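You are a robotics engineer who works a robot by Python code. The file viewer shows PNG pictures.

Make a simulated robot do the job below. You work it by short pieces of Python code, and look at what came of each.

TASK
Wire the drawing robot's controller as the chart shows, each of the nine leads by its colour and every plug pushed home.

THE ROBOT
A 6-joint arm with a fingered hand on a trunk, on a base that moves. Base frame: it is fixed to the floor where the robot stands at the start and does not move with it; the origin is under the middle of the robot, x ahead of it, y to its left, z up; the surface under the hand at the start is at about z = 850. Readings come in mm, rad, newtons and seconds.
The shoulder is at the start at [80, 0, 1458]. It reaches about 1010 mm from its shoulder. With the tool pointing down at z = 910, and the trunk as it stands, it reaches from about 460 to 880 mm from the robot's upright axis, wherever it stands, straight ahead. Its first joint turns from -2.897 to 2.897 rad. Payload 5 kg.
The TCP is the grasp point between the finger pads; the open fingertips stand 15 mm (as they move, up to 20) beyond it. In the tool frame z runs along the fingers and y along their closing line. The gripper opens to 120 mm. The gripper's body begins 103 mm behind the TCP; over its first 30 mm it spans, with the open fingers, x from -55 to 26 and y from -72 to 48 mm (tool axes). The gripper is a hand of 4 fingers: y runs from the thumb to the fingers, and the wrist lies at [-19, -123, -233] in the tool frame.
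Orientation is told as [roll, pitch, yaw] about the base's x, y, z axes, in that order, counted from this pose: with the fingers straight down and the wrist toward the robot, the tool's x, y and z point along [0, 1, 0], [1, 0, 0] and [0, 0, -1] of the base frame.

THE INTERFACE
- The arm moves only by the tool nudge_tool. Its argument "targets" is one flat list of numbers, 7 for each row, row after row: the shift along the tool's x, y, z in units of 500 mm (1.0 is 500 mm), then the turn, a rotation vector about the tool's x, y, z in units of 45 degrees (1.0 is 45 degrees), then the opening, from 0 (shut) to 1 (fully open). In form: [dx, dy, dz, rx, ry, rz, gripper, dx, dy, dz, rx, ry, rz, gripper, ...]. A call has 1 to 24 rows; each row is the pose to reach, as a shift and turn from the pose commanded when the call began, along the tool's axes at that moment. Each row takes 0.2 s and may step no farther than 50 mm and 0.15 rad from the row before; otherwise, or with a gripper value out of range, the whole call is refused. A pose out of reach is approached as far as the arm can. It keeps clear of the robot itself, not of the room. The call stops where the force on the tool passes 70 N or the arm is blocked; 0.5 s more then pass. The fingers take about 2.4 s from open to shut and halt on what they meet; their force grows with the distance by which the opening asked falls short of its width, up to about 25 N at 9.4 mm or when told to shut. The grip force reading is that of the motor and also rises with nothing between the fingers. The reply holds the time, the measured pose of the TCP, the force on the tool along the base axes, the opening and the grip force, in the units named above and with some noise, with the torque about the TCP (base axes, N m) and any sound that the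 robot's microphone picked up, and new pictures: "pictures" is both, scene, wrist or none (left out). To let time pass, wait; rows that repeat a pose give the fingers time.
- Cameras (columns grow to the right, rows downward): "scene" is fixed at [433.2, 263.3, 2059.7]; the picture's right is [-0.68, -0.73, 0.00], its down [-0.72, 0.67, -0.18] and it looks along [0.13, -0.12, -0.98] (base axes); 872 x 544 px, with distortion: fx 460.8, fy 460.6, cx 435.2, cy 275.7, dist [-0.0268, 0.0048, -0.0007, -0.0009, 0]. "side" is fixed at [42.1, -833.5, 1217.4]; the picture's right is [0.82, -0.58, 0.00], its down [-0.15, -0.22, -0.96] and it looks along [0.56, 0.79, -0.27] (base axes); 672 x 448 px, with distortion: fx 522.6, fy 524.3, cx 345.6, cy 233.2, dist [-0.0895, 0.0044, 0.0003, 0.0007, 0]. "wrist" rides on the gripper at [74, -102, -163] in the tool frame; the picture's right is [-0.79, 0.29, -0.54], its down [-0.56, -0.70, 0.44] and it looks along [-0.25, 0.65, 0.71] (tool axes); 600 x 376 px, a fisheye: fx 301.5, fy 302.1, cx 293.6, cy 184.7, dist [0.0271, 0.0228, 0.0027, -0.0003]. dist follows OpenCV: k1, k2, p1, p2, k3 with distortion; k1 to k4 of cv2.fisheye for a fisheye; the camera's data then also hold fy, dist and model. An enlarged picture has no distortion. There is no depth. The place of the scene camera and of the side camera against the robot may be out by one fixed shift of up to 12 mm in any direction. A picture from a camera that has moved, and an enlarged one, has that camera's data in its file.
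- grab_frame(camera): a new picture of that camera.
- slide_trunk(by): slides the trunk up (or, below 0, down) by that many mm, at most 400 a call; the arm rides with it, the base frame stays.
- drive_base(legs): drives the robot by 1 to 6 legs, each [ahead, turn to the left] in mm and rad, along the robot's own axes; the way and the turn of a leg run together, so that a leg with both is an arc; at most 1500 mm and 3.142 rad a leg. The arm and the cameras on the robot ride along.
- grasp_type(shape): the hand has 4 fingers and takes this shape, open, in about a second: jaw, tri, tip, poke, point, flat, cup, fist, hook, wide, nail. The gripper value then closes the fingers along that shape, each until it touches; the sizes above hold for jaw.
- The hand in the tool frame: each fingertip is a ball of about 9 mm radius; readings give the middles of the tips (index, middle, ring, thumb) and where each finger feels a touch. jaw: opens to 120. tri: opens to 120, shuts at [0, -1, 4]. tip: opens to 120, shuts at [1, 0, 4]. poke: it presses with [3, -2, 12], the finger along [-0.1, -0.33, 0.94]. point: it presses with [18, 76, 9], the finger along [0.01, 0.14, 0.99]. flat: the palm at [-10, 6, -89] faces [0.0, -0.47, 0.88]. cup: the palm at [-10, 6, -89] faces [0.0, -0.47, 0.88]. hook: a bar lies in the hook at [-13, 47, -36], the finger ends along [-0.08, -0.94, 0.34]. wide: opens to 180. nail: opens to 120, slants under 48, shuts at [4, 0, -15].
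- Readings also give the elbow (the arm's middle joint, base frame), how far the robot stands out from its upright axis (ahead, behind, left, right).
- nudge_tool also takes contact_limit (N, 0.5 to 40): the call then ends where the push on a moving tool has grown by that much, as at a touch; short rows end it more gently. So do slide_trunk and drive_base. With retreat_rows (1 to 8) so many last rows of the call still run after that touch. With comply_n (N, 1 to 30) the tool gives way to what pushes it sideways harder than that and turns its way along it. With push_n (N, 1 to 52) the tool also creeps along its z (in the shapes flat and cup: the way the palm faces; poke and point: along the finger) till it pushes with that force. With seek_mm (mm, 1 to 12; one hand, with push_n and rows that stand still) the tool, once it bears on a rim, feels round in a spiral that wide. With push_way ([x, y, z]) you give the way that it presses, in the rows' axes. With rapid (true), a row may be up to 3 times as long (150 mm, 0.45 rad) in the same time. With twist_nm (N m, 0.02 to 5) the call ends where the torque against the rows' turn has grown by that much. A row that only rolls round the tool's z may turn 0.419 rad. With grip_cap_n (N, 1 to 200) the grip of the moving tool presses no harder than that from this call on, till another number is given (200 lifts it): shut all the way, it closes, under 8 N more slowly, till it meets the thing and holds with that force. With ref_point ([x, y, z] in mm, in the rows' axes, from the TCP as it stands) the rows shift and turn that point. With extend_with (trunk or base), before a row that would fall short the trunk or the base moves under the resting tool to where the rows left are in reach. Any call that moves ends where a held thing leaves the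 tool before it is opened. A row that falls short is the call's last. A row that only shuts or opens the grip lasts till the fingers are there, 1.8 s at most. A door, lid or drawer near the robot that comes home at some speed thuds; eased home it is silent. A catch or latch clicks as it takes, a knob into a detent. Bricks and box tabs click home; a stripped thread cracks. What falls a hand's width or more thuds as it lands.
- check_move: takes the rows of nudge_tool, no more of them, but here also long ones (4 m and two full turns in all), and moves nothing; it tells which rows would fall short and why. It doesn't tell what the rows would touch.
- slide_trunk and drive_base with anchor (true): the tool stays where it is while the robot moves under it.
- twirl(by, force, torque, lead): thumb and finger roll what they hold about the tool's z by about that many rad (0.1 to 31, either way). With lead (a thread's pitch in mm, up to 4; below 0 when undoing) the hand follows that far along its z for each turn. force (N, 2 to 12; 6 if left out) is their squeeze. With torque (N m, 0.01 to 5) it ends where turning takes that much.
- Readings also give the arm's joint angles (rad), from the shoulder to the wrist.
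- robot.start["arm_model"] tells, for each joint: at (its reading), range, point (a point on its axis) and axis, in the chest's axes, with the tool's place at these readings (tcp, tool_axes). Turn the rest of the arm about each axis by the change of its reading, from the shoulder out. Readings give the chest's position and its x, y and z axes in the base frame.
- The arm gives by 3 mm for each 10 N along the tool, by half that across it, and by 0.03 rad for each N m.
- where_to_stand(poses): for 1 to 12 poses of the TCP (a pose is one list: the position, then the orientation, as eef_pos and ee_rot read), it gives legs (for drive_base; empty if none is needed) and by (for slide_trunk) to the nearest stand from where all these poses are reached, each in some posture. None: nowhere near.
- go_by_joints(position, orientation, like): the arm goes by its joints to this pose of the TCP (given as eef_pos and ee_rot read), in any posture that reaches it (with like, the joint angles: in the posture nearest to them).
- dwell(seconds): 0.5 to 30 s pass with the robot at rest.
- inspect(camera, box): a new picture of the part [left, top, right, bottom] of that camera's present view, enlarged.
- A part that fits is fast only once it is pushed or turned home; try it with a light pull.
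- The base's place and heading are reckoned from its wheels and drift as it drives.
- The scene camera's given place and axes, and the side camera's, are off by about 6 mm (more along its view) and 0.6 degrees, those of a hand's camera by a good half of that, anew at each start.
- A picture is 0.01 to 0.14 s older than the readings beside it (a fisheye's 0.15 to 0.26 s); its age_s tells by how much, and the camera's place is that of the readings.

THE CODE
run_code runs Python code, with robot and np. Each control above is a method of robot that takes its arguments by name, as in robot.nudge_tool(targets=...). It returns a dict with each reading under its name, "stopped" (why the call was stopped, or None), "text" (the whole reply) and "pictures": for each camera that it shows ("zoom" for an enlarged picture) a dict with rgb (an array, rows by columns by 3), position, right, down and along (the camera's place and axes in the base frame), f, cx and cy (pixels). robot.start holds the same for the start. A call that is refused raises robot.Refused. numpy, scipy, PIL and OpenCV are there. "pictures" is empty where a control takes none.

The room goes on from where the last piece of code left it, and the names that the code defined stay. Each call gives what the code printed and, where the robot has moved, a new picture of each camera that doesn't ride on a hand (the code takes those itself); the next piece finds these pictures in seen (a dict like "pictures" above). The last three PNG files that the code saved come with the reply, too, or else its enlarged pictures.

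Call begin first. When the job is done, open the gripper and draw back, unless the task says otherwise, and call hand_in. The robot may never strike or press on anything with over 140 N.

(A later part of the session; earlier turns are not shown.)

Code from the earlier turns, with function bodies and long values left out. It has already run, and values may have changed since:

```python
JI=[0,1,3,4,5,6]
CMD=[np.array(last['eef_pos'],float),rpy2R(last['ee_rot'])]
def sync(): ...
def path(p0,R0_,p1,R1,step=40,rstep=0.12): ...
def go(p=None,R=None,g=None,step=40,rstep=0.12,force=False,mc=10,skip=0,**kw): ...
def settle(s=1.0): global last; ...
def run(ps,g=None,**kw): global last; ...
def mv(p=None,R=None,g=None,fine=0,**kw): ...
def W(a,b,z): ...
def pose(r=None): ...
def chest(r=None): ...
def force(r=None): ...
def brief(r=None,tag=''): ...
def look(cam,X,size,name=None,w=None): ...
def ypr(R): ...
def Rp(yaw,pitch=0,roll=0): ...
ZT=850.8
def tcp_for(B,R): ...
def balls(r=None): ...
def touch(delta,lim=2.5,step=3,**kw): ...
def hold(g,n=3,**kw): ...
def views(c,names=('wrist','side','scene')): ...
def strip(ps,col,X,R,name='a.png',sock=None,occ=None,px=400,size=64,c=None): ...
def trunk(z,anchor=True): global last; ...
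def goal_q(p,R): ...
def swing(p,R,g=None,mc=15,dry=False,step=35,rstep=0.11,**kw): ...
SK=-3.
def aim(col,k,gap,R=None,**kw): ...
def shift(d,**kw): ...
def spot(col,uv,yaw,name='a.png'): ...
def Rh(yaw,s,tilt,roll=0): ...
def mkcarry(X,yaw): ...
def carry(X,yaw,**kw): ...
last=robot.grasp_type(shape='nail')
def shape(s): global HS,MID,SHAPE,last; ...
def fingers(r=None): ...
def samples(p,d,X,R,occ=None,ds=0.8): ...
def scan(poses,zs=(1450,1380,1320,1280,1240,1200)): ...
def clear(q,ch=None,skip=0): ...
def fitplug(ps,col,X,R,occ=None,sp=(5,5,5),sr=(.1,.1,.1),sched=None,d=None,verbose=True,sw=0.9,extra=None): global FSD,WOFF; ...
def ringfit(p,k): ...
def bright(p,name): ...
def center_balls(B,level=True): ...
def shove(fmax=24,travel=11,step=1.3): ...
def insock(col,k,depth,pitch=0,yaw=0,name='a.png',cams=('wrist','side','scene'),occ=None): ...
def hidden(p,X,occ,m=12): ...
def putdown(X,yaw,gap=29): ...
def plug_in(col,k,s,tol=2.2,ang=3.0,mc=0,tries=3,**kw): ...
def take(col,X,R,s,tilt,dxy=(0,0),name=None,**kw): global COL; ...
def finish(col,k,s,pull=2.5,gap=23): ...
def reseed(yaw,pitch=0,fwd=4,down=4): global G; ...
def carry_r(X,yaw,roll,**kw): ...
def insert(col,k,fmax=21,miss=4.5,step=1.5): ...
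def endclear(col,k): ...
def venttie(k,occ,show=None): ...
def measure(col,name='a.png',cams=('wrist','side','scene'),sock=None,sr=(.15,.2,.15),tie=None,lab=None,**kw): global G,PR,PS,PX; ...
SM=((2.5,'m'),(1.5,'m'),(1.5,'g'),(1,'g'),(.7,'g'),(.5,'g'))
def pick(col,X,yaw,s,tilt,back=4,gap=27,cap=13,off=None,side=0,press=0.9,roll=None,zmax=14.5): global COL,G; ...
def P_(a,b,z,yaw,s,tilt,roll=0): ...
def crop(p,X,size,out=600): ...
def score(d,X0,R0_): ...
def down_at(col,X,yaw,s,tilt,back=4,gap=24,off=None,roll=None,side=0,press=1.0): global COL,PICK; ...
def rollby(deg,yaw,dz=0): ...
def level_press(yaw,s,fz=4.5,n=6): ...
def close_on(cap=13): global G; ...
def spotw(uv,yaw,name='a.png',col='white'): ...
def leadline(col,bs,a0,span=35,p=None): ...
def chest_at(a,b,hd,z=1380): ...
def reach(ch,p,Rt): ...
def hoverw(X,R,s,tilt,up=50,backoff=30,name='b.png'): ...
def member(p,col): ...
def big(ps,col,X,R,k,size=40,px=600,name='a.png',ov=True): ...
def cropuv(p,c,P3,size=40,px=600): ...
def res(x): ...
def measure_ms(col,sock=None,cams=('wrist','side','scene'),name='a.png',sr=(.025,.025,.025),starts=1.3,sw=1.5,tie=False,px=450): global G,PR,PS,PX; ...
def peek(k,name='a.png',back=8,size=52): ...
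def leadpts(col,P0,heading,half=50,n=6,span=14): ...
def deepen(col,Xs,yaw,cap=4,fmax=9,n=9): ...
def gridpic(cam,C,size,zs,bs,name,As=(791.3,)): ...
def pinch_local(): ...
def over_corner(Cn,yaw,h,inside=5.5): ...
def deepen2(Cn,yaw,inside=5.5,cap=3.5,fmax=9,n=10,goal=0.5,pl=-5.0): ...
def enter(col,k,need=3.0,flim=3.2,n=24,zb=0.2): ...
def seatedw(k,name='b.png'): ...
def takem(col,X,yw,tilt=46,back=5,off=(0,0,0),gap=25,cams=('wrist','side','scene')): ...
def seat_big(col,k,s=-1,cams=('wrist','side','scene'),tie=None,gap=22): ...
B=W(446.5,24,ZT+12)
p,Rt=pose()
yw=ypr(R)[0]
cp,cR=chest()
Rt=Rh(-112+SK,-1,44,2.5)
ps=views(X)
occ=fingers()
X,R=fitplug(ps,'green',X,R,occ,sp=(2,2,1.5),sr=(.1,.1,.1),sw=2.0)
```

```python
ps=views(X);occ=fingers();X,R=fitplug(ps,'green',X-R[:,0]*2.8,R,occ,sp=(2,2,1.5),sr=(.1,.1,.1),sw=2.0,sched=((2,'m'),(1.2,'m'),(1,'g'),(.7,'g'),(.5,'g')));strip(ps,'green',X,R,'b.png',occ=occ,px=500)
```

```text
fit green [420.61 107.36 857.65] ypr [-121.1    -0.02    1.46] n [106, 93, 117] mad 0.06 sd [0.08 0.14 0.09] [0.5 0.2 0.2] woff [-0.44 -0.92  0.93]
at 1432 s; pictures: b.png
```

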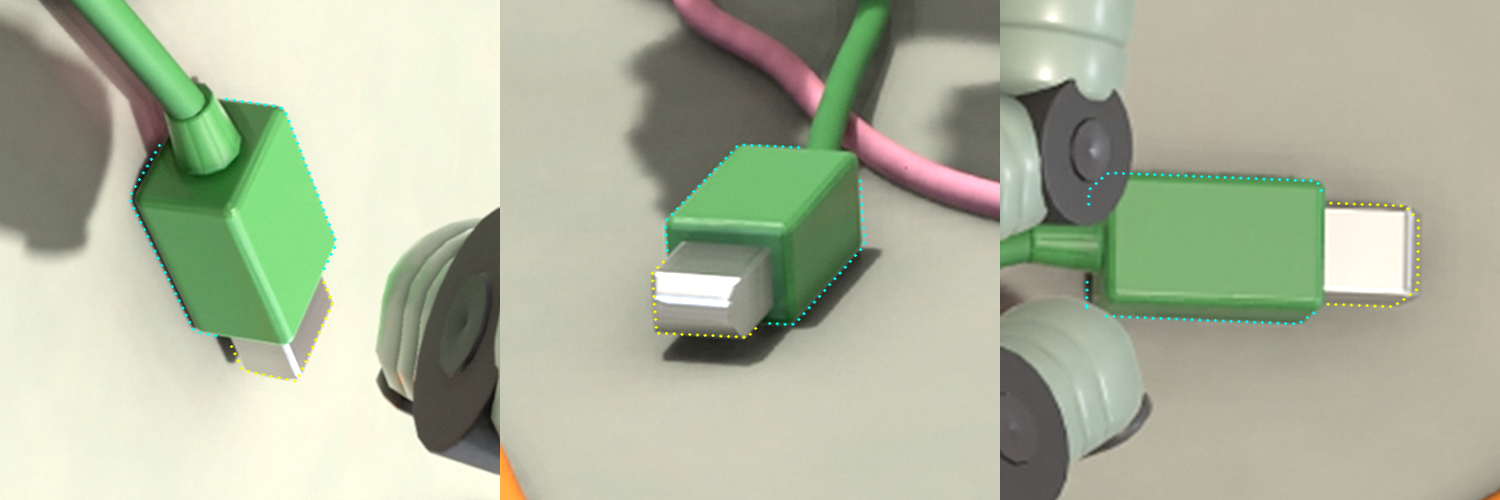

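```python
takem('green',X,-120,tilt=45,back=5,off=(-0.2,-0.4,0));endclear('green','X4')
```

```text
>> stopped in row 7: the force on the tool changed by as much as was asked; the commanded pose now lies on the row's line, as far along as the tool got
down [441.59  99.78 861.91] [404.35 123.88 862.37] want [422.91 111.29] [ 0.19 -0.03  1.79] [None, None, None, [4.6, -26.5, 16.2]]
  roll -1.5 [443.46  98.27 859.61] [406.19 123.56 862.04] [ 0.37 -0.13  2.25] [[5.6, 24.3, 15.9], None, None, [4.1, -27.3, 15.1]]
  roll 0 [443.44  98.36 859.56] [406.16 123.65 861.9 ] [-0.08 -0.09  3.79] [[5.5, 24.1, 16.2], None, None, [3.9, -27.0, 15.1]]
shut [438.58 104.02 860.51] [412.51 120.89 863.07] gap 13.7 13.2 [ 0.98 -1.04  4.29] [[3.9, 11.6, 8.4], None, None, [-0.1, -8.7, 2.8]]
 t=1445 p [426.23 114.57 889.4 ] F [ 0.07 -0.32 -0.6 ] gap 14.2 gf 5.9 q [-1.59 -0.15  1.98 -1.03 -1.93  0.48] 
fit green [422.9  108.57 882.67] ypr [-124.4    -0.22   -2.04] n [47, 78, 83] mad 0.08 sd [0.11 0.12 0.1 ] [0.7 0.3 0.4] woff [-0.23 -0.82 -0.57] 
  moved in hand [-2.72  2.28  1.  ] [-1.85  0.47 -4.56]  pinch at [-4.72 -1.42  2.52]
[array([-4.34, 13.94,  2.07]), array([ -5.1 , -16.78,   2.98])]
at full depth [-0.97  0.3   1.47  0.85 -1.19 -2.05] 0.0 (3.4, 'ctl', 1) (41.7, 'chart', 10)
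at 1446 s; pictures: scene, side, a.png
```

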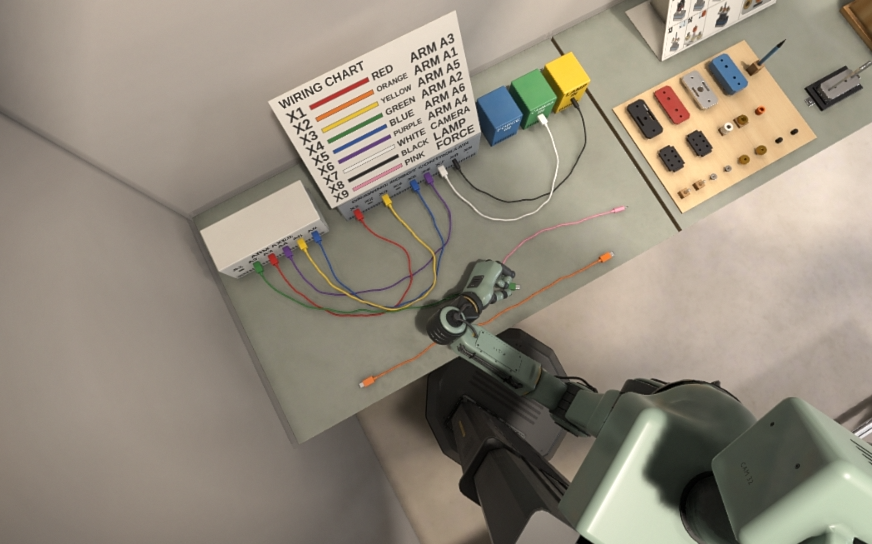

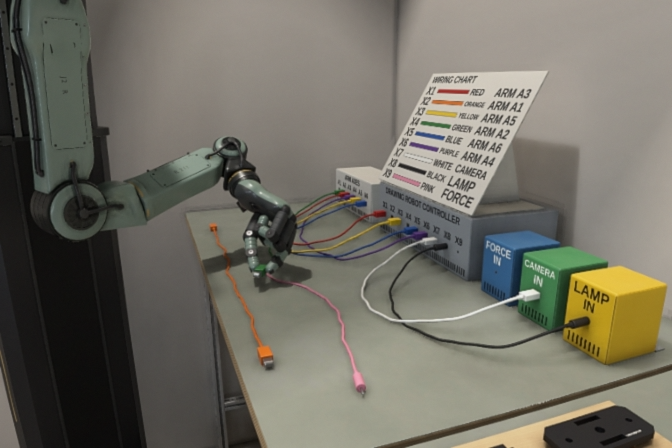

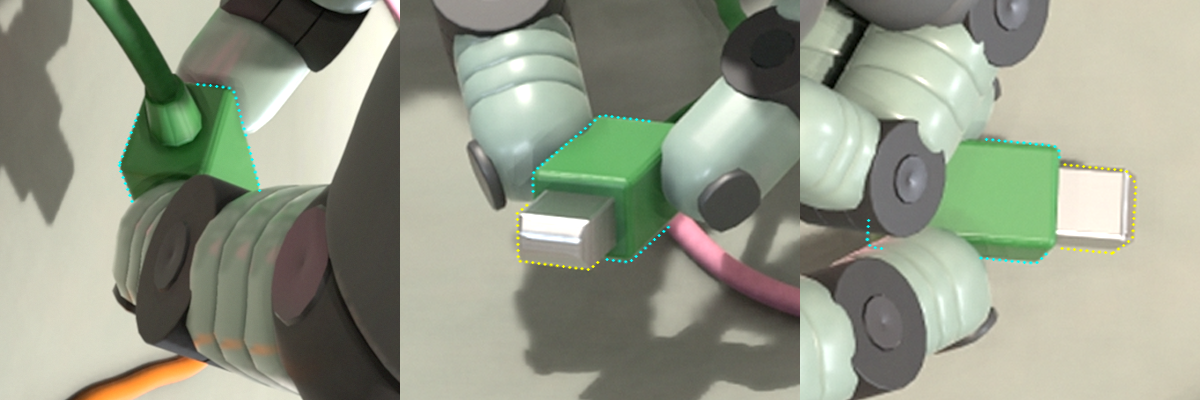

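```python
way=(((485,118,905),-108),((565,130,930),-75),((635,185,940),-35),((705,238,935),0))
for P,yy in way: print(reach(chest(),*mkcarry(W(*P),yy))[JI])
for P,yy in way: carry(W(*P),yy,step=14,mc=5);assert last['finger_gap']>5
trunk(1390)
aim('green','X4',16.5);settle(.7)
measure('green',sock='X4',tie='vent',cams=('wrist','side'),sched=((4,'m'),)+SM,name=None)
measure_ms('green','X4',cams=('wrist','side'),tie=True,sr=(.02,.02,.02));brief()
```

```text
[-1.59 -0.15  2.02 -1.03 -1.7   0.3 ]
[-1.41 -0.22  2.16 -0.7  -1.19 -0.21]
[-1.1  -0.16  2.14  0.23 -0.98 -1.24]
[-0.95  0.13  1.8   0.82 -1.32 -1.94]
 t=1447 p [486.27 124.68 914.4 ] F [-0.19 -0.46  0.  ] gap 13.2 gf 10.8 q [-1.59 -0.15  2.03 -1.03 -1.7   0.3 ] 
 t=1449 p [563.42 135.91 934.4 ] F [ 0.63 -0.04  0.2 ] gap 12.5 gf 11.1 q [-1.4  -0.22  2.15 -0.7  -1.18 -0.21] 
 t=1452 p [625.93 187.09 946.7 ] F [-0.13  0.48  0.7 ] gap 12.8 gf 11.5 q [-1.1  -0.17  2.15  0.23 -0.98 -1.25] 
 t=1454 p [699.6  237.98 942.1 ] F [-0.05  0.19 -1.1 ] gap 12.5 gf 11.3 q [-0.95  0.13  1.8   0.82 -1.32 -1.94] 
trunk 1391.8 tcp [700.11 238.01 942.3 ] 
  face seen off by [-0.56  0.   -1.25] score 0.52
fit green [749.02 239.32 899.52] ypr [0.26 0.68 0.55] n [45, 56] mad 0.06 sd [0.74 1.37 0.44] [0.8 0.5 1.2] woff [ 0.28 -0.49 -1.19] 
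  moved in hand [ 1.8   0.29 -0.49] [ 0.35 -0.78  0.27]  pinch at [-6.57 -1.17  3.21]
  TIP-SOCKET [-15.28   1.24  -1.06] ypr [0.26 0.68 0.55]
  face seen off by [-0.5   0.03 -1.07] score 0.53
fit green [749.19 239.4  899.55] [0.2  0.69 0.64] score 88 woff [ 0.31 -0.46 -1.22] moved [0.17 0.08 0.02] [ 0.09 -0.01 -0.06] pinch [-6.74 -1.24  3.19]
  TIP-SOCKET [-15.11   1.29  -1.03] ypr [0.2  0.69 0.64]
 t=1458 p [740.37 238.13 906.7 ] F [-0.23  0.03 -0.41] gap 12.5 gf 11.3 q [-0.96  0.23  1.67  0.82 -1.29 -1.95]
at 1458 s; pictures: scene, side, a.png
```

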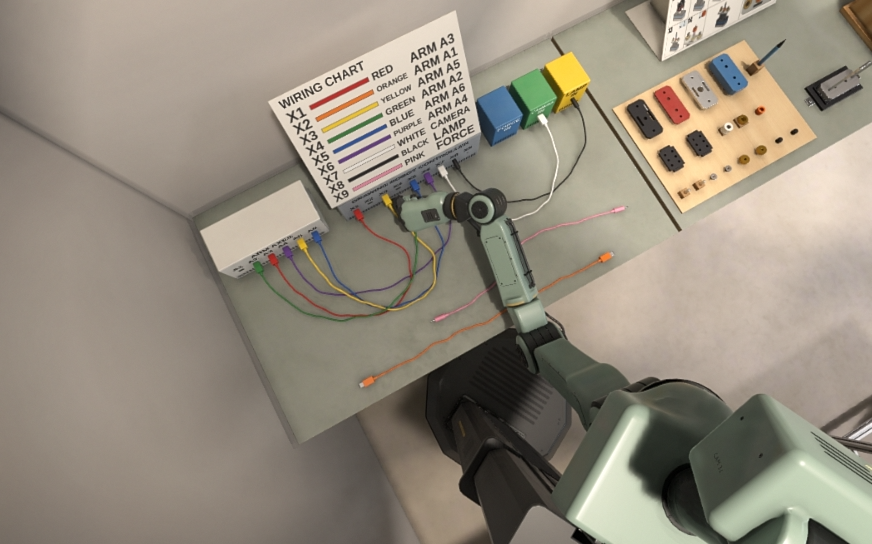

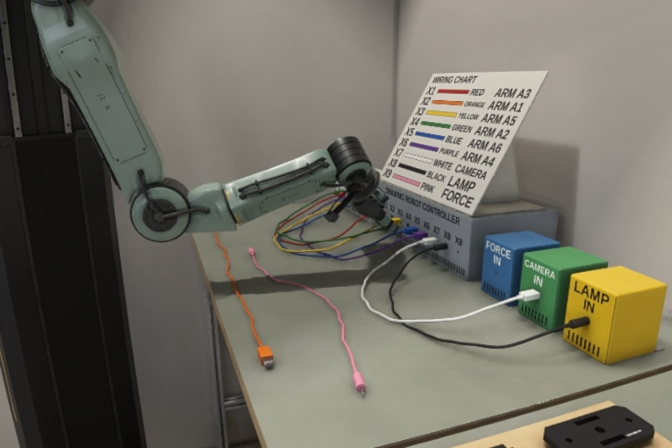

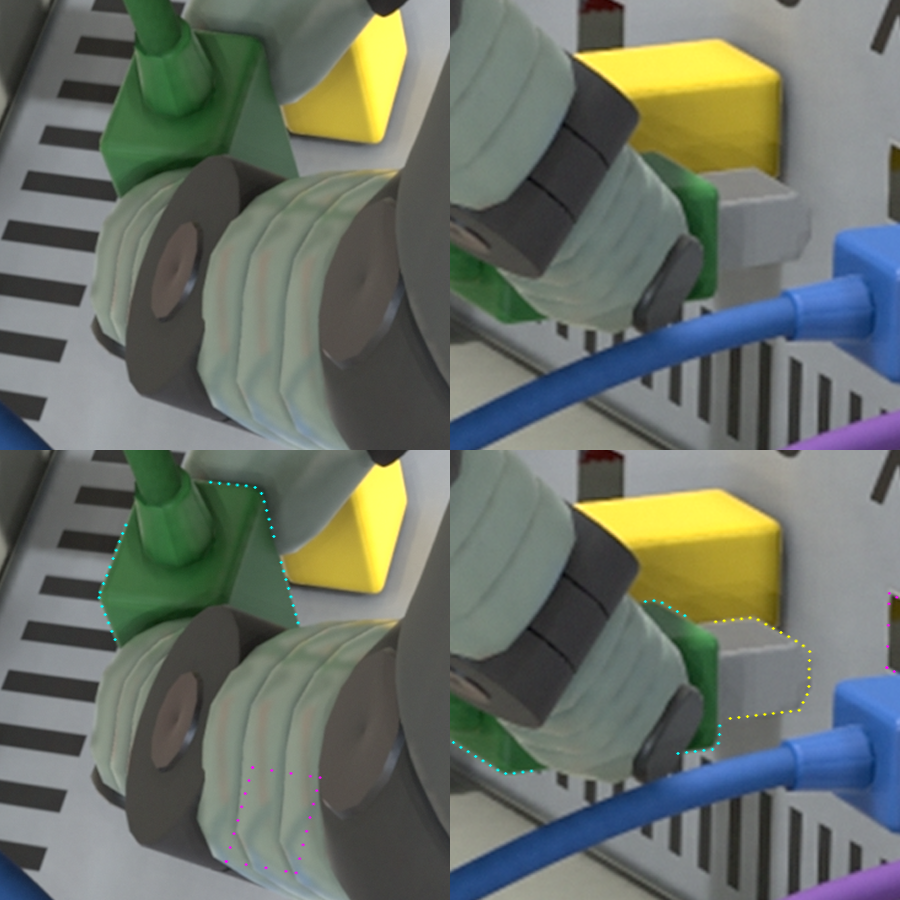

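```python
_vt=globals().get('_vt',venttie)
def venttie(k,occ):
    off,B,c=_vt(k,occ);return off,B,(c+0.15)
measure_ms('green','X4',cams=('wrist','side'),tie=True,sr=(.02,.02,.02),name='b.png')
aim('green','X4',3.5,mc=-3,step=5);print(force(),last.get('touch'))
ok=enter('green','X4',need=3.5,zb=0.3);print(last.get('touch'));peek('X4')
```

```text
face seen off by [-0.5   0.03 -1.07] score 0.67
fit green [748.76 238.31 899.79] [0.53 0.49 0.62] score 85 woff [ 0.67  0.26 -0.22] moved [-0.43 -1.08  0.26] [-0.02  0.2   0.33] pinch [-6.31 -0.12  2.91]
  TIP-SOCKET [-15.54   0.36  -0.88] ypr [0.53 0.49 0.62]
[0.32 1.12 0.1 ] [[2.2, 9.1, 4.9], None, None, [0.4, -7.9, 4.1]]
-2.3(-0.6,-0.7)F0.1,-0,-0 -0.8(-0.7,-1.6)F-0.4,0,-0 -0.6(0.4,-1.0)F0.1,0,-0 -2.3(-0.6,2.0)F0.0,0,0 -0.9(1.2,-0.1)F-0.1,0,-0 -1.5(-0.7,0.3)F-0.0,0,0 1.7(-0.1,0.6)F-0.8,-0,-0 1.7(0.4,1.8)F-0.2,-0,-0 2.7(-0.3,2.4)F-0.3,-0,-0 3.5(-1.2,0.6)F-2.3,-0,-0
entered [ 3.55 -1.18  0.58] [-2.31 -0.23 -0.06]
[[1.9, 8.3, 4.7], None, None, [0.8, -9.0, 3.0]]
at 1467 s; pictures: scene, side, b.png, a.png
```

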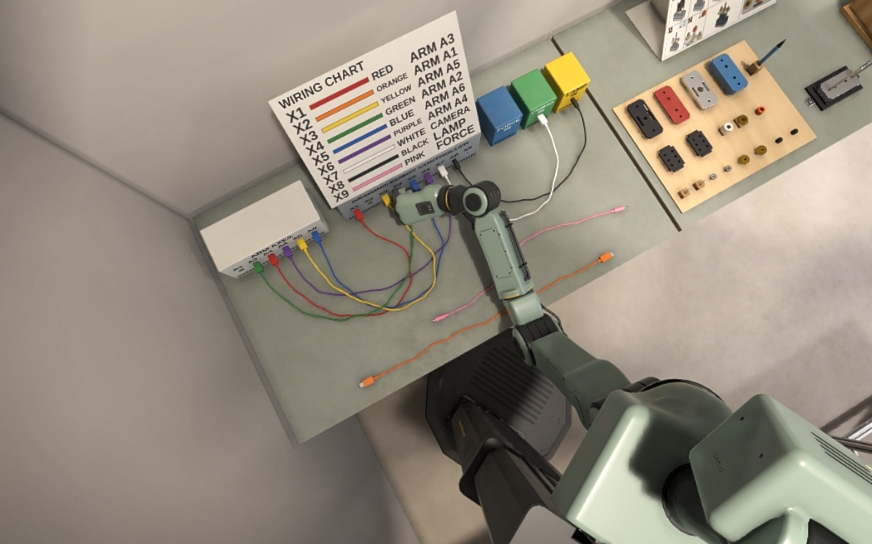

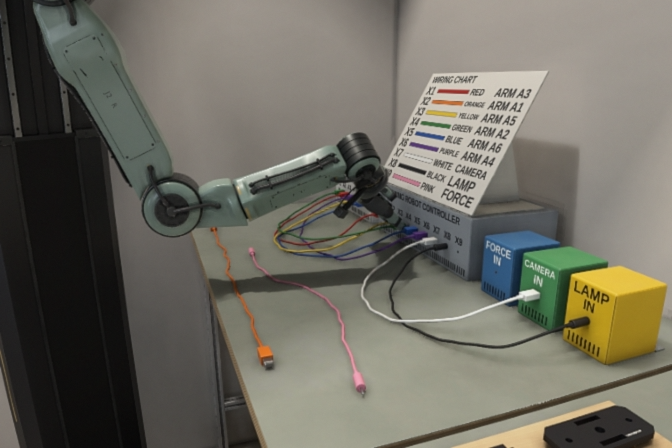

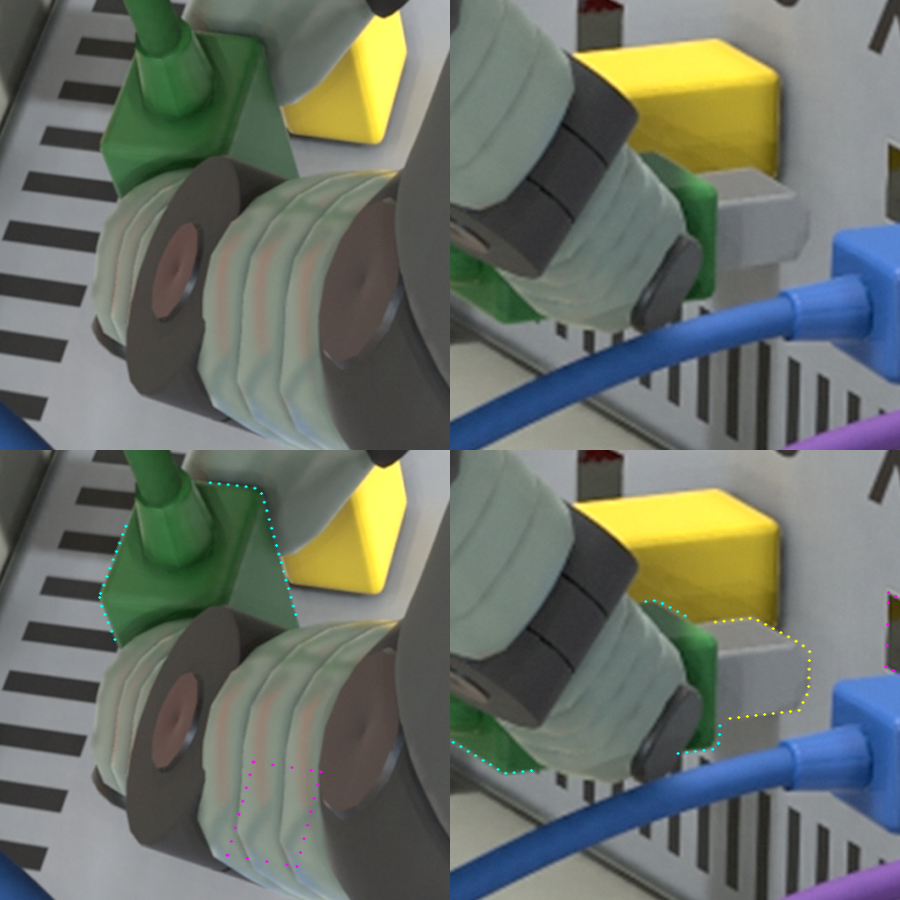

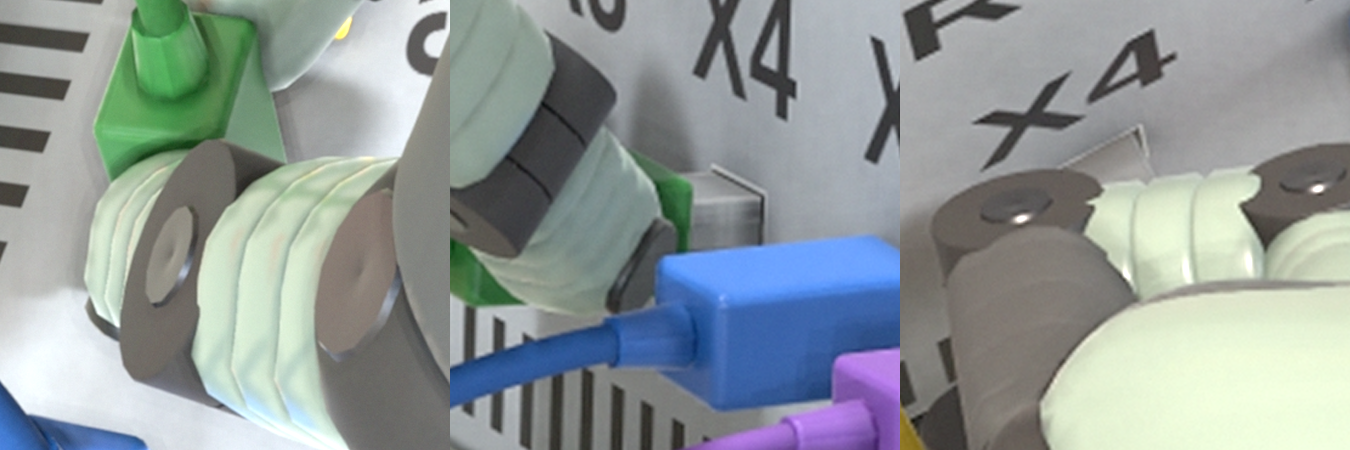

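```python
def release(gap=21,back=45,up=35):
    hold(gap/120,1);hold(gap/120,2);brief();print(last.get('touch'));p,Rt=pose();sync()
    go(p+[-9,0,11],Rt,step=4,force=True);go(p+[-back,0,up],Rt,step=15,force=True)
if shove(fmax=19,travel=14,step=1.4): finish('green','X4',-1,gap=21)
else: peek('X4')
```

```text
>> heard: snap
2.6 F-3,-1,1 | 3.0 F-5,-1,-0 | 3.9 F-5,-1,1 | 4.5 F-4,-1,0 | 4.7 F-7,-1,0 | 5.1 F-8,-1,0 | 7.2 F-9,-0,2 | 6.6 F-11,-1,1 | 6.9 F-13,-1,1 | 10.0 F-10,-1,1
snap [[2.6, 8.8, 4.6], None, None, [1.7, -8.2, 2.5]]
  after 10.410280161537798 [-13.28  -1.53   0.27]
   relax 0 [769.44 237.9  909.7 ] [-0.16 -0.66 -1.02]
   relax 2.5 [768.38 237.62 907.2 ] [ 1.97 -0.29 -0.29]
   relax 0 [768.38 237.62 907.2 ] [0.33 0.02 0.02]
 t=1483 p [768.45 237.74 907.4 ] F [-0.02 -0.07  0.84] gap 20.2 gf 0.0 q [-0.98  0.3   1.58  0.8  -1.26 -1.95] 
[None, None, None, [4.2, -33.3, -5.3]]
swing 2 ((75.2, 'chart', 1), 1, 0) to q [-0.97  0.16  2.05  0.72 -1.55 -1.69]
fit green [777.45 238.44 900.83] ypr [-0.06 -1.54 -1.97] n [84, 82, 99] mad 0.09 sd [0.13 0.06 0.07] [0.4 0.2 0.2] woff [ 0.46 -0.96 -2.23] 
  SEAT green X4 [ 0.15  0.24 -0.07]
at 1487 s; pictures: scene, side, b.png
```

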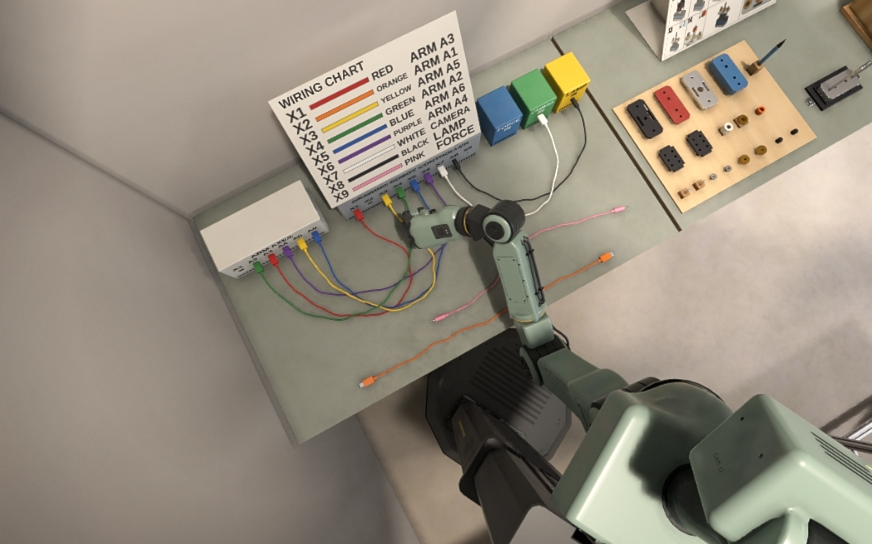

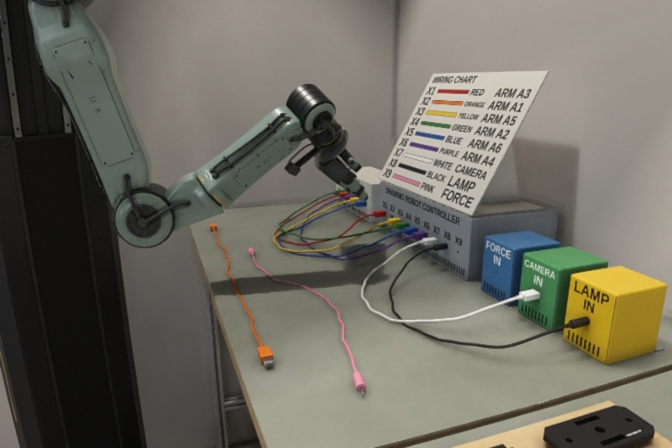

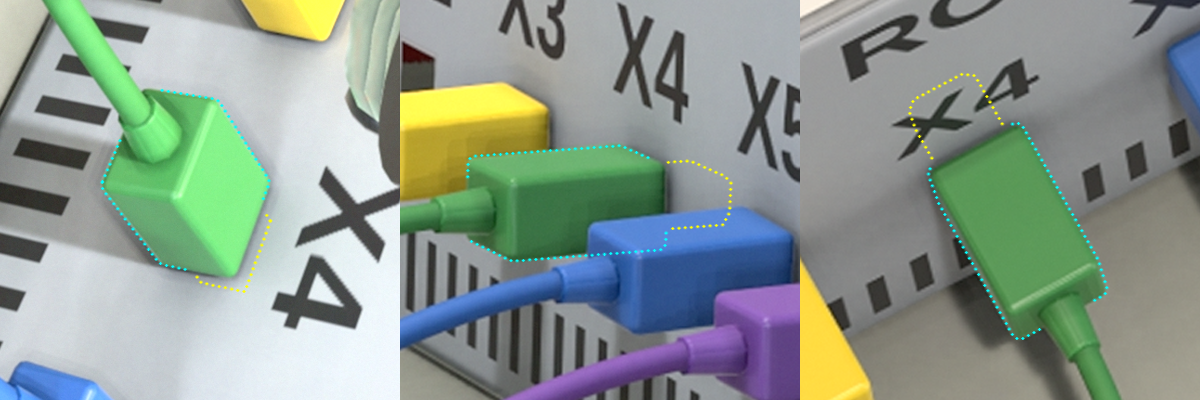

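```python
COL='orange';trunk(1425)
X,R=spot('orange',(367,381),89,'a.png')
swing(W(560,500,980),Rh(30,-1,44),29/120)
Rt=Rh(80+SK,-1,45,2.5);swing(tcp_for(X-Rp(89)[:,0]*28+[0,0,42],Rt),Rt,29/120);settle(.8);brief()
ps=views(X);occ=fingers();X,R=fitplug(ps,'orange',X,R,occ,sp=(1,1,.5),sr=(.05,.05,.05),sw=2.0);strip(ps,'orange',X,R,'b.png',occ=occ)
```

```text
trunk 1420.4 tcp [668.28 236.97 984.2 ] 
fit orange [386.41 542.48 857.8 ] ypr [88.8   0.07 -0.53] n [129] mad 0.07 sd [0.06 0.11 0.05] [0.4 0.6 0.3] woff [0. 0. 0.] 
swing 9 ((113.1, 'table', 1), 1, 0) to q [-1.5   0.12  1.98  0.72 -1.44 -1.78]
swing 9 ((37.1, 'table', 0), 1, 0) to q [-1.55  0.04  1.82  1.05 -1.84 -2.38]
 t=1494 p [388.25 510.68 905.6 ] F [-0.34  0.05  0.21] gap 31.9 gf 0.1 q [-1.54  0.05  1.82  1.05 -1.85 -2.38] 
fit orange [386.44 542.44 857.76] ypr [88.63 -0.01 -0.74] n [91, 69, 119] mad 0.05 sd [0.05 0.13 0.14] [0.4 0.3 0.2] woff [-0.34  1.19 -1.  ]
at 1494 s; pictures: scene, side, a.png, b.png
```

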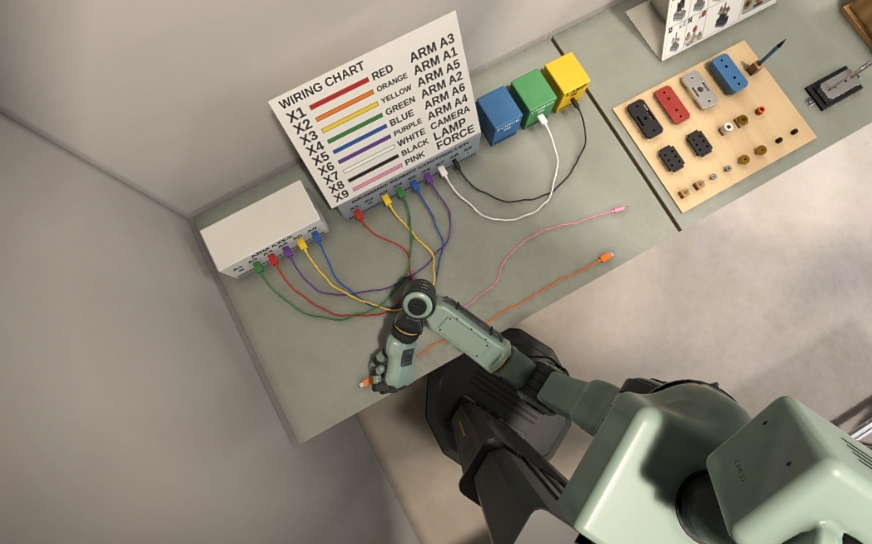

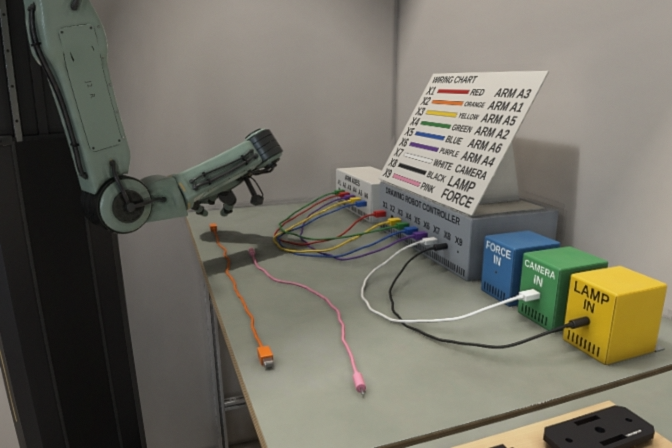

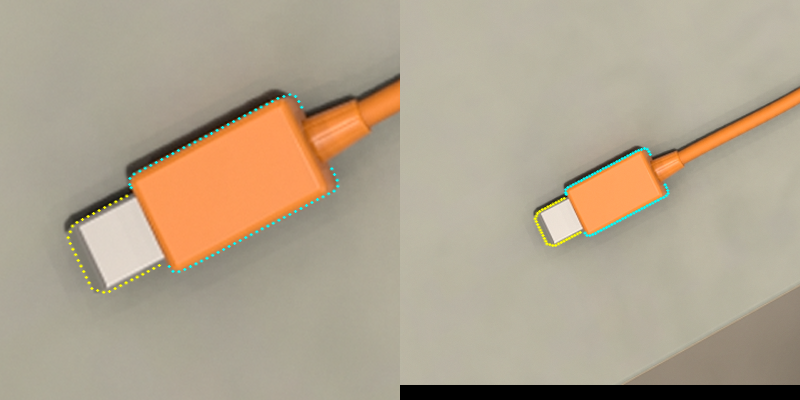

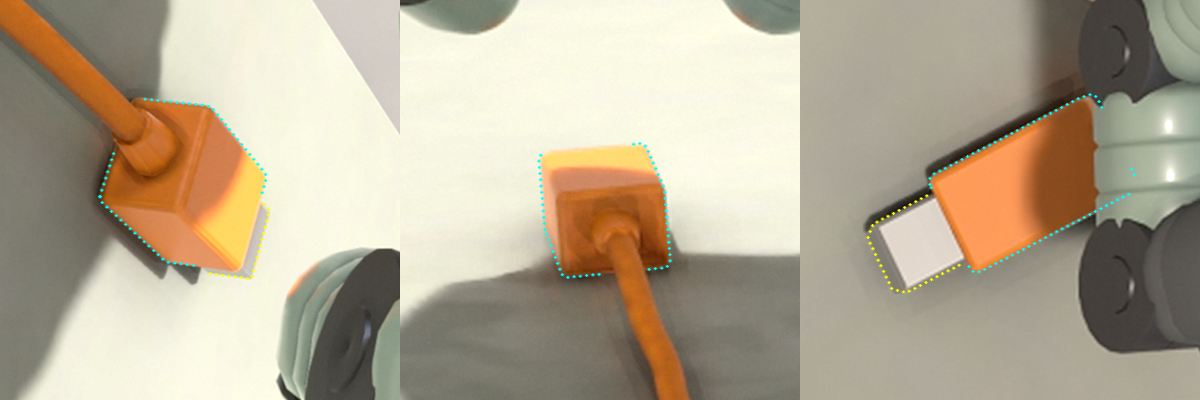

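```python
takem('orange',X,88.3,tilt=46,back=5,off=(0,0.4,0));endclear('orange','A1')
way=(((425,625,900),72),((520,685,912),42),((630,696,918),12),((712,696,912),0))
for P,yy in way:
    q=reach(chest(),*mkcarry(W(*P),yy));print(None if q is None else (q[JI],clear(q)))
```

```text
>> stopped in row 7: the force on the tool changed by as much as was asked; the commanded pose now lies on the row's line, as far along as the tool got
down [363.95 540.83 861.15] [409.06 537.28 861.65] want [386.3  537.84] [0.32 1.53 3.29] [None, None, None, [3.6, -26.8, 15.7]]
  roll -1.5 [363.59 540.78 861.6 ] [408.28 536.16 862.11] [ 0.5  -0.53  4.18] [None, None, None, [4.5, -26.6, 15.9]]
  roll -1.5 [363.3  541.12 860.77] [407.53 535.9  861.25] [1.32 0.43 6.66] [[3.7, 24.1, 16.1], None, None, [5.1, -26.8, 15.5]]
shut [367.06 540.29 858.88] [397.22 537.54 862.64] gap 10.7 12.7 [-2.65  0.14  7.9 ] [[1.0, 13.2, 8.7], None, None, [1.1, -6.9, 2.8]]
 t=1507 p [382.37 537.78 885.  ] F [-0.2   0.02 -0.19] gap 10.8 gf 6.0 q [-1.61  0.11  1.7   1.02 -1.86 -2.52] 
fit orange [382.28 542.04 878.12] ypr [86.53 -0.85 -2.2 ] n [48, 43, 70] mad 0.07 sd [0.08 0.12 0.14] [0.6 0.4 0.3] woff [-0.66  0.44 -0.41] 
  moved in hand [-2.44  4.02 -0.53] [-2.13  0.82 -1.58]  pinch at [-2.53 -0.21  2.8 ]
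[array([-1.42, 14.9 ,  2.05]), array([ -3.64, -15.33,   3.56])]
at full depth [-1.78  0.73  0.75  0.17 -0.47 -1.23] 0.0 (-0.3, 'arm', 1) (7.9, 'wall', 10)
(array([-1.72,  0.19,  1.63,  1.  , -1.57, -2.3 ]), (40.6, 'table', 0))
(array([-1.82,  0.26,  1.58,  0.74, -1.11, -1.9 ]), (47.1, 'wall', 7))
(array([-1.88,  0.38,  1.41,  0.24, -0.8 , -1.3 ]), (20.3, 'wall', 7))
(array([-1.86,  0.55,  1.12,  0.02, -0.65, -1.06]), (8.1, 'wall', 10))
at 1508 s; pictures: scene, side, a.png
```

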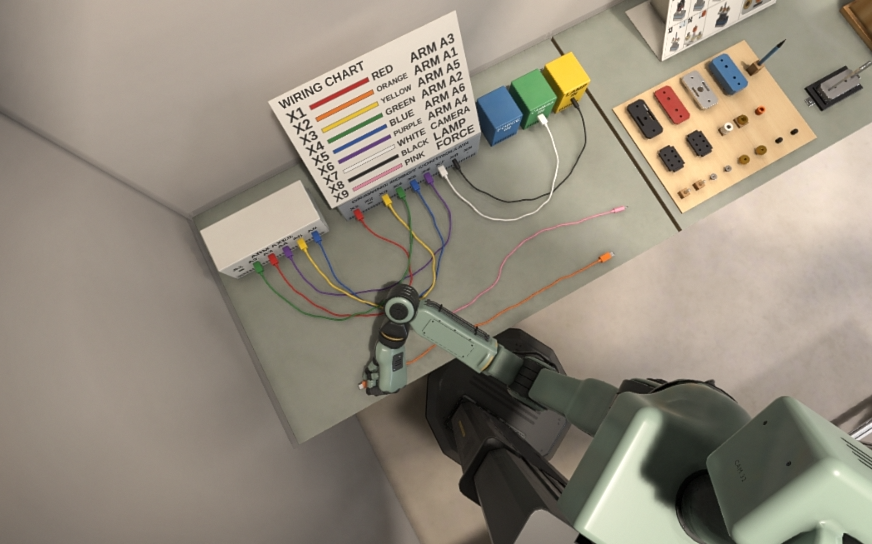

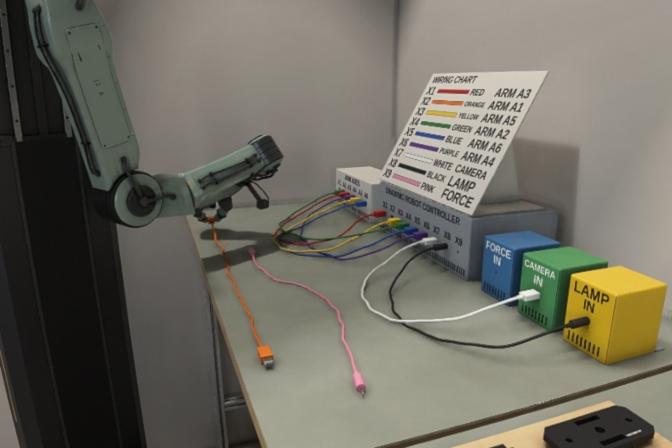

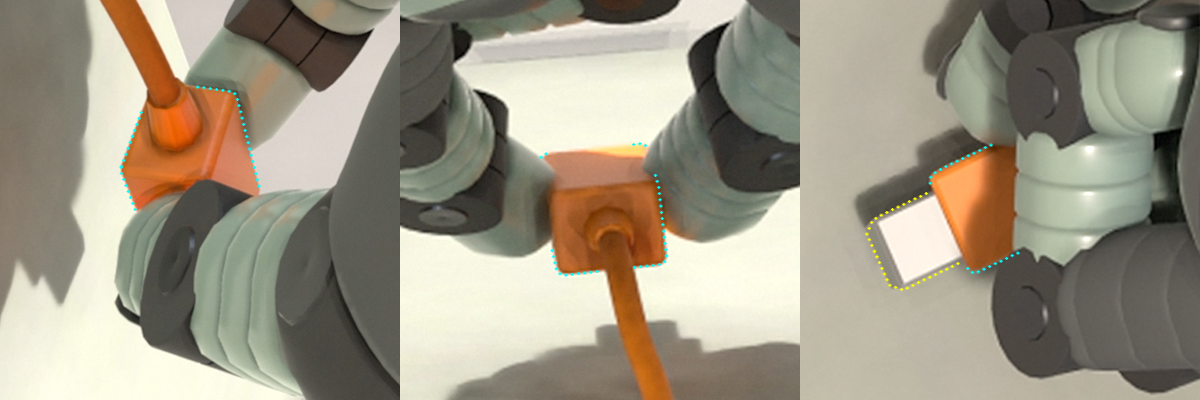

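```python
for i,(P,yy) in enumerate(way):
    carry(W(*P),yy,step=13,mc=4);assert last['finger_gap']>5
    if i==1: trunk(1375)
aim('orange','A1',17,mc=3);settle(.7)
measure('orange',sock='A1',sched=((4,'m'),)+SM,name=None,sr=(.05,.05,.05))
measure_ms('orange','A1',sr=(.02,.02,.02));brief();print(last.get('touch'))
```

```text
t=1510 p [423.39 618.28 907.6 ] F [-0.12  0.07 -0.2 ] gap 9.4 gf 11.2 q [-1.71  0.2   1.63  1.01 -1.57 -2.31] 
 t=1512 p [515.86 683.16 919.1 ] F [-0.05  0.19  0.3 ] gap 8.6 gf 10.9 q [-1.83  0.26  1.57  0.73 -1.11 -1.89] 
trunk 1375.9 tcp [516.22 683.36 919.4 ] 
 t=1516 p [627.13 693.45 925.4 ] F [-0.56  0.16  0.5 ] gap 7.1 gf 11.7 q [-1.88  0.41  1.5   0.22 -0.91 -1.27] 
 t=1518 p [708.17 695.99 918.3 ] F [ 0.09 -0.7   0.3 ] gap 8.8 gf 11.3 q [-1.86  0.56  1.23  0.01 -0.77 -1.05] 
fit orange [748.35 695.89 900.35] ypr [-0.53  1.1   0.23] n [46, 50, 67] mad 0.08 sd [0.13 0.2  0.12] [0.6 0.4 0.6] woff [ 0.97 -0.88 -0.37] 
  moved in hand [ 2.41  1.35 -0.68] [ 0.15 -0.87 -0.48]  pinch at [-4.35 -2.78  3.15]
  TIP-SOCKET [-15.95  -0.57  -0.03] ypr [-0.53  1.1   0.23]
fit orange [747.47 695.58 900.67] [-0.37  0.83  0.6 ] score 126 woff [ 2.29 -0.25 -0.9 ] moved [-0.88 -0.32  0.34] [0.37 0.27 0.15] pinch [-3.49 -2.44  2.81]
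  TIP-SOCKET [-16.84  -0.8    0.16] ypr [-0.37  0.83  0.6 ]
 t=1520 p [741.57 693.93 907.8 ] F [0.12 0.18 0.  ] gap 8.8 gf 10.8 q [-1.82  0.63  1.08  0.07 -0.68 -1.11] 
[[2.1, 9.4, 6.2], None, None, [0.2, -7.8, 3.9]]
at 1520 s; pictures: scene, side, a.png
```

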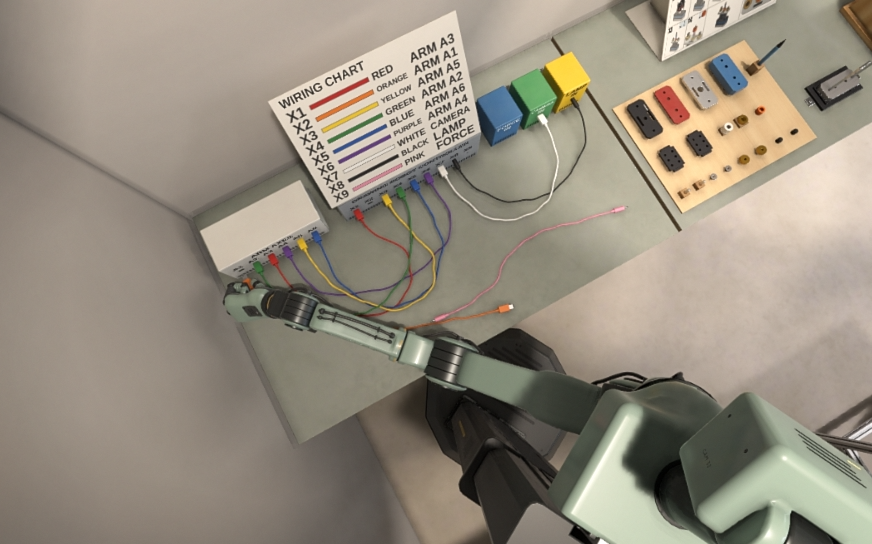

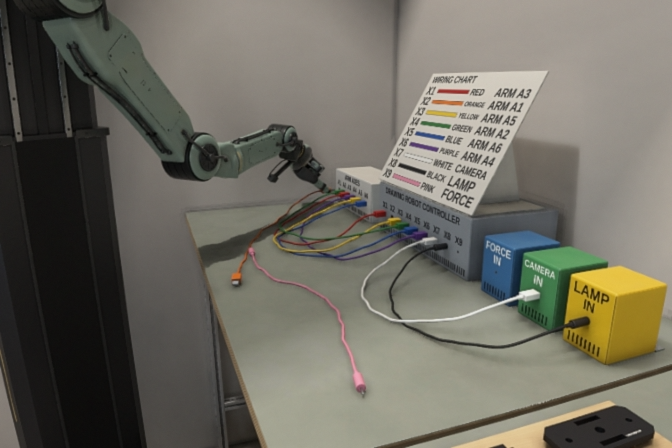

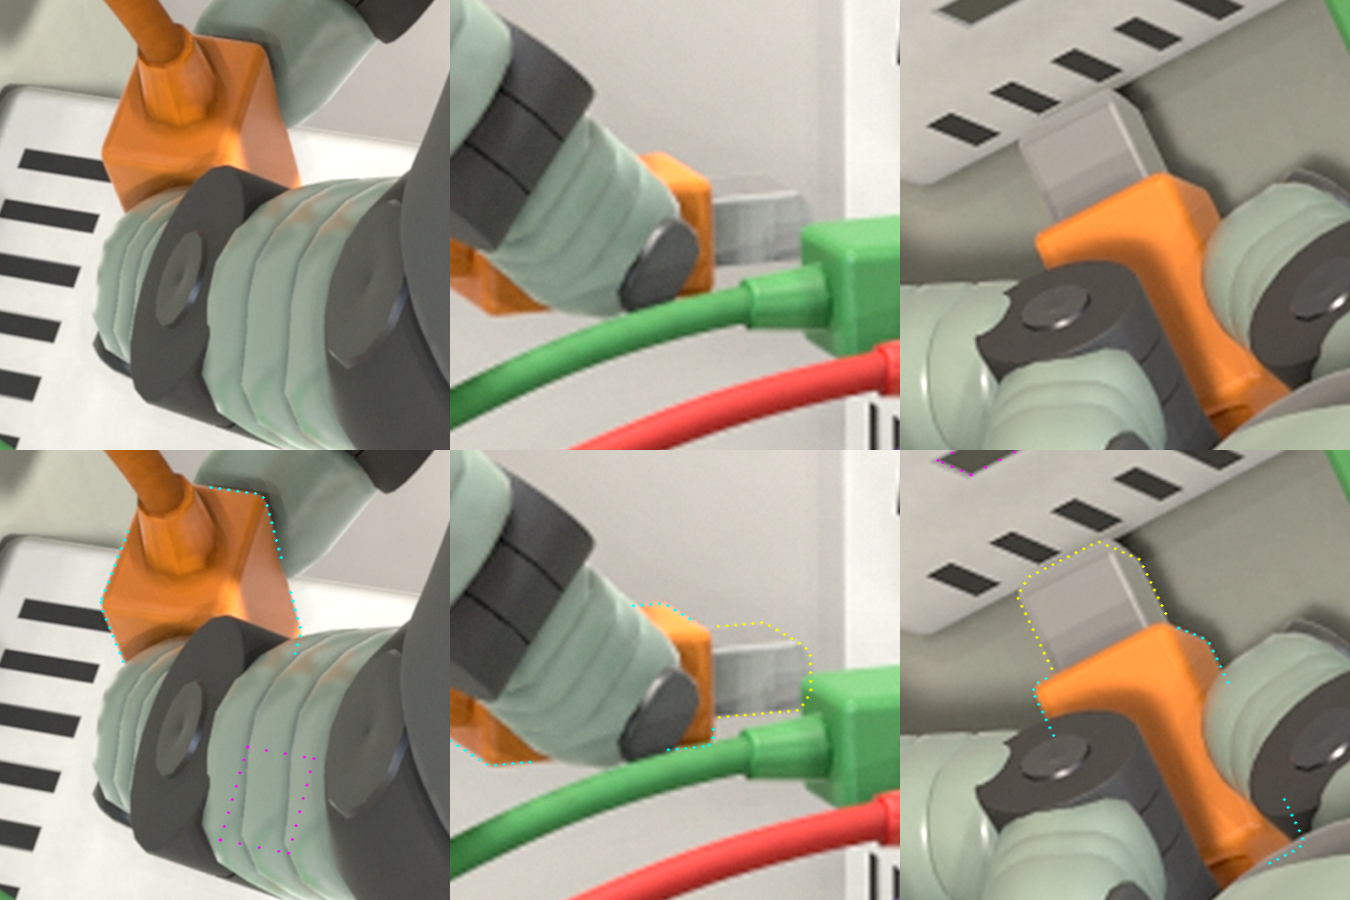

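```python
aim('orange','A1',3.5,mc=-3,step=5);print(force(),last.get('touch'))
ok=enter('orange','A1',need=3.5,zb=0.3);print(last.get('touch'));peek('A1')
```

```text
[-0.39  0.31 -0.4 ] [[1.9, 9.0, 6.3], None, None, [0.6, -7.9, 3.9]]
-0.8(0.3,0.6)F-0.5,-0,0 -2.2(-1.1,-0.2)F-0.3,0,-0 1.6(1.3,-0.0)F0.5,0,-0 3.0(1.9,0.9)F-1.7,-0,-0 1.3(2.1,0.0)F-4.5,1,0 BACK -1.2(0.0,-0.1)F0.6,-0,-0 1.5(1.2,0.5)F0.1,0,-0 1.3(-0.9,0.2)F0.2,-0,-0 3.3(0.3,0.6)F-0.5,0,0 3.8(0.1,0.5)F-0.8,0,-0
entered [3.79 0.1  0.52] [-0.83  0.21 -0.34]
[[2.0, 9.1, 6.9], None, None, [2.0, -7.2, 2.9]]
at 1528 s; pictures: scene, side, a.png
```

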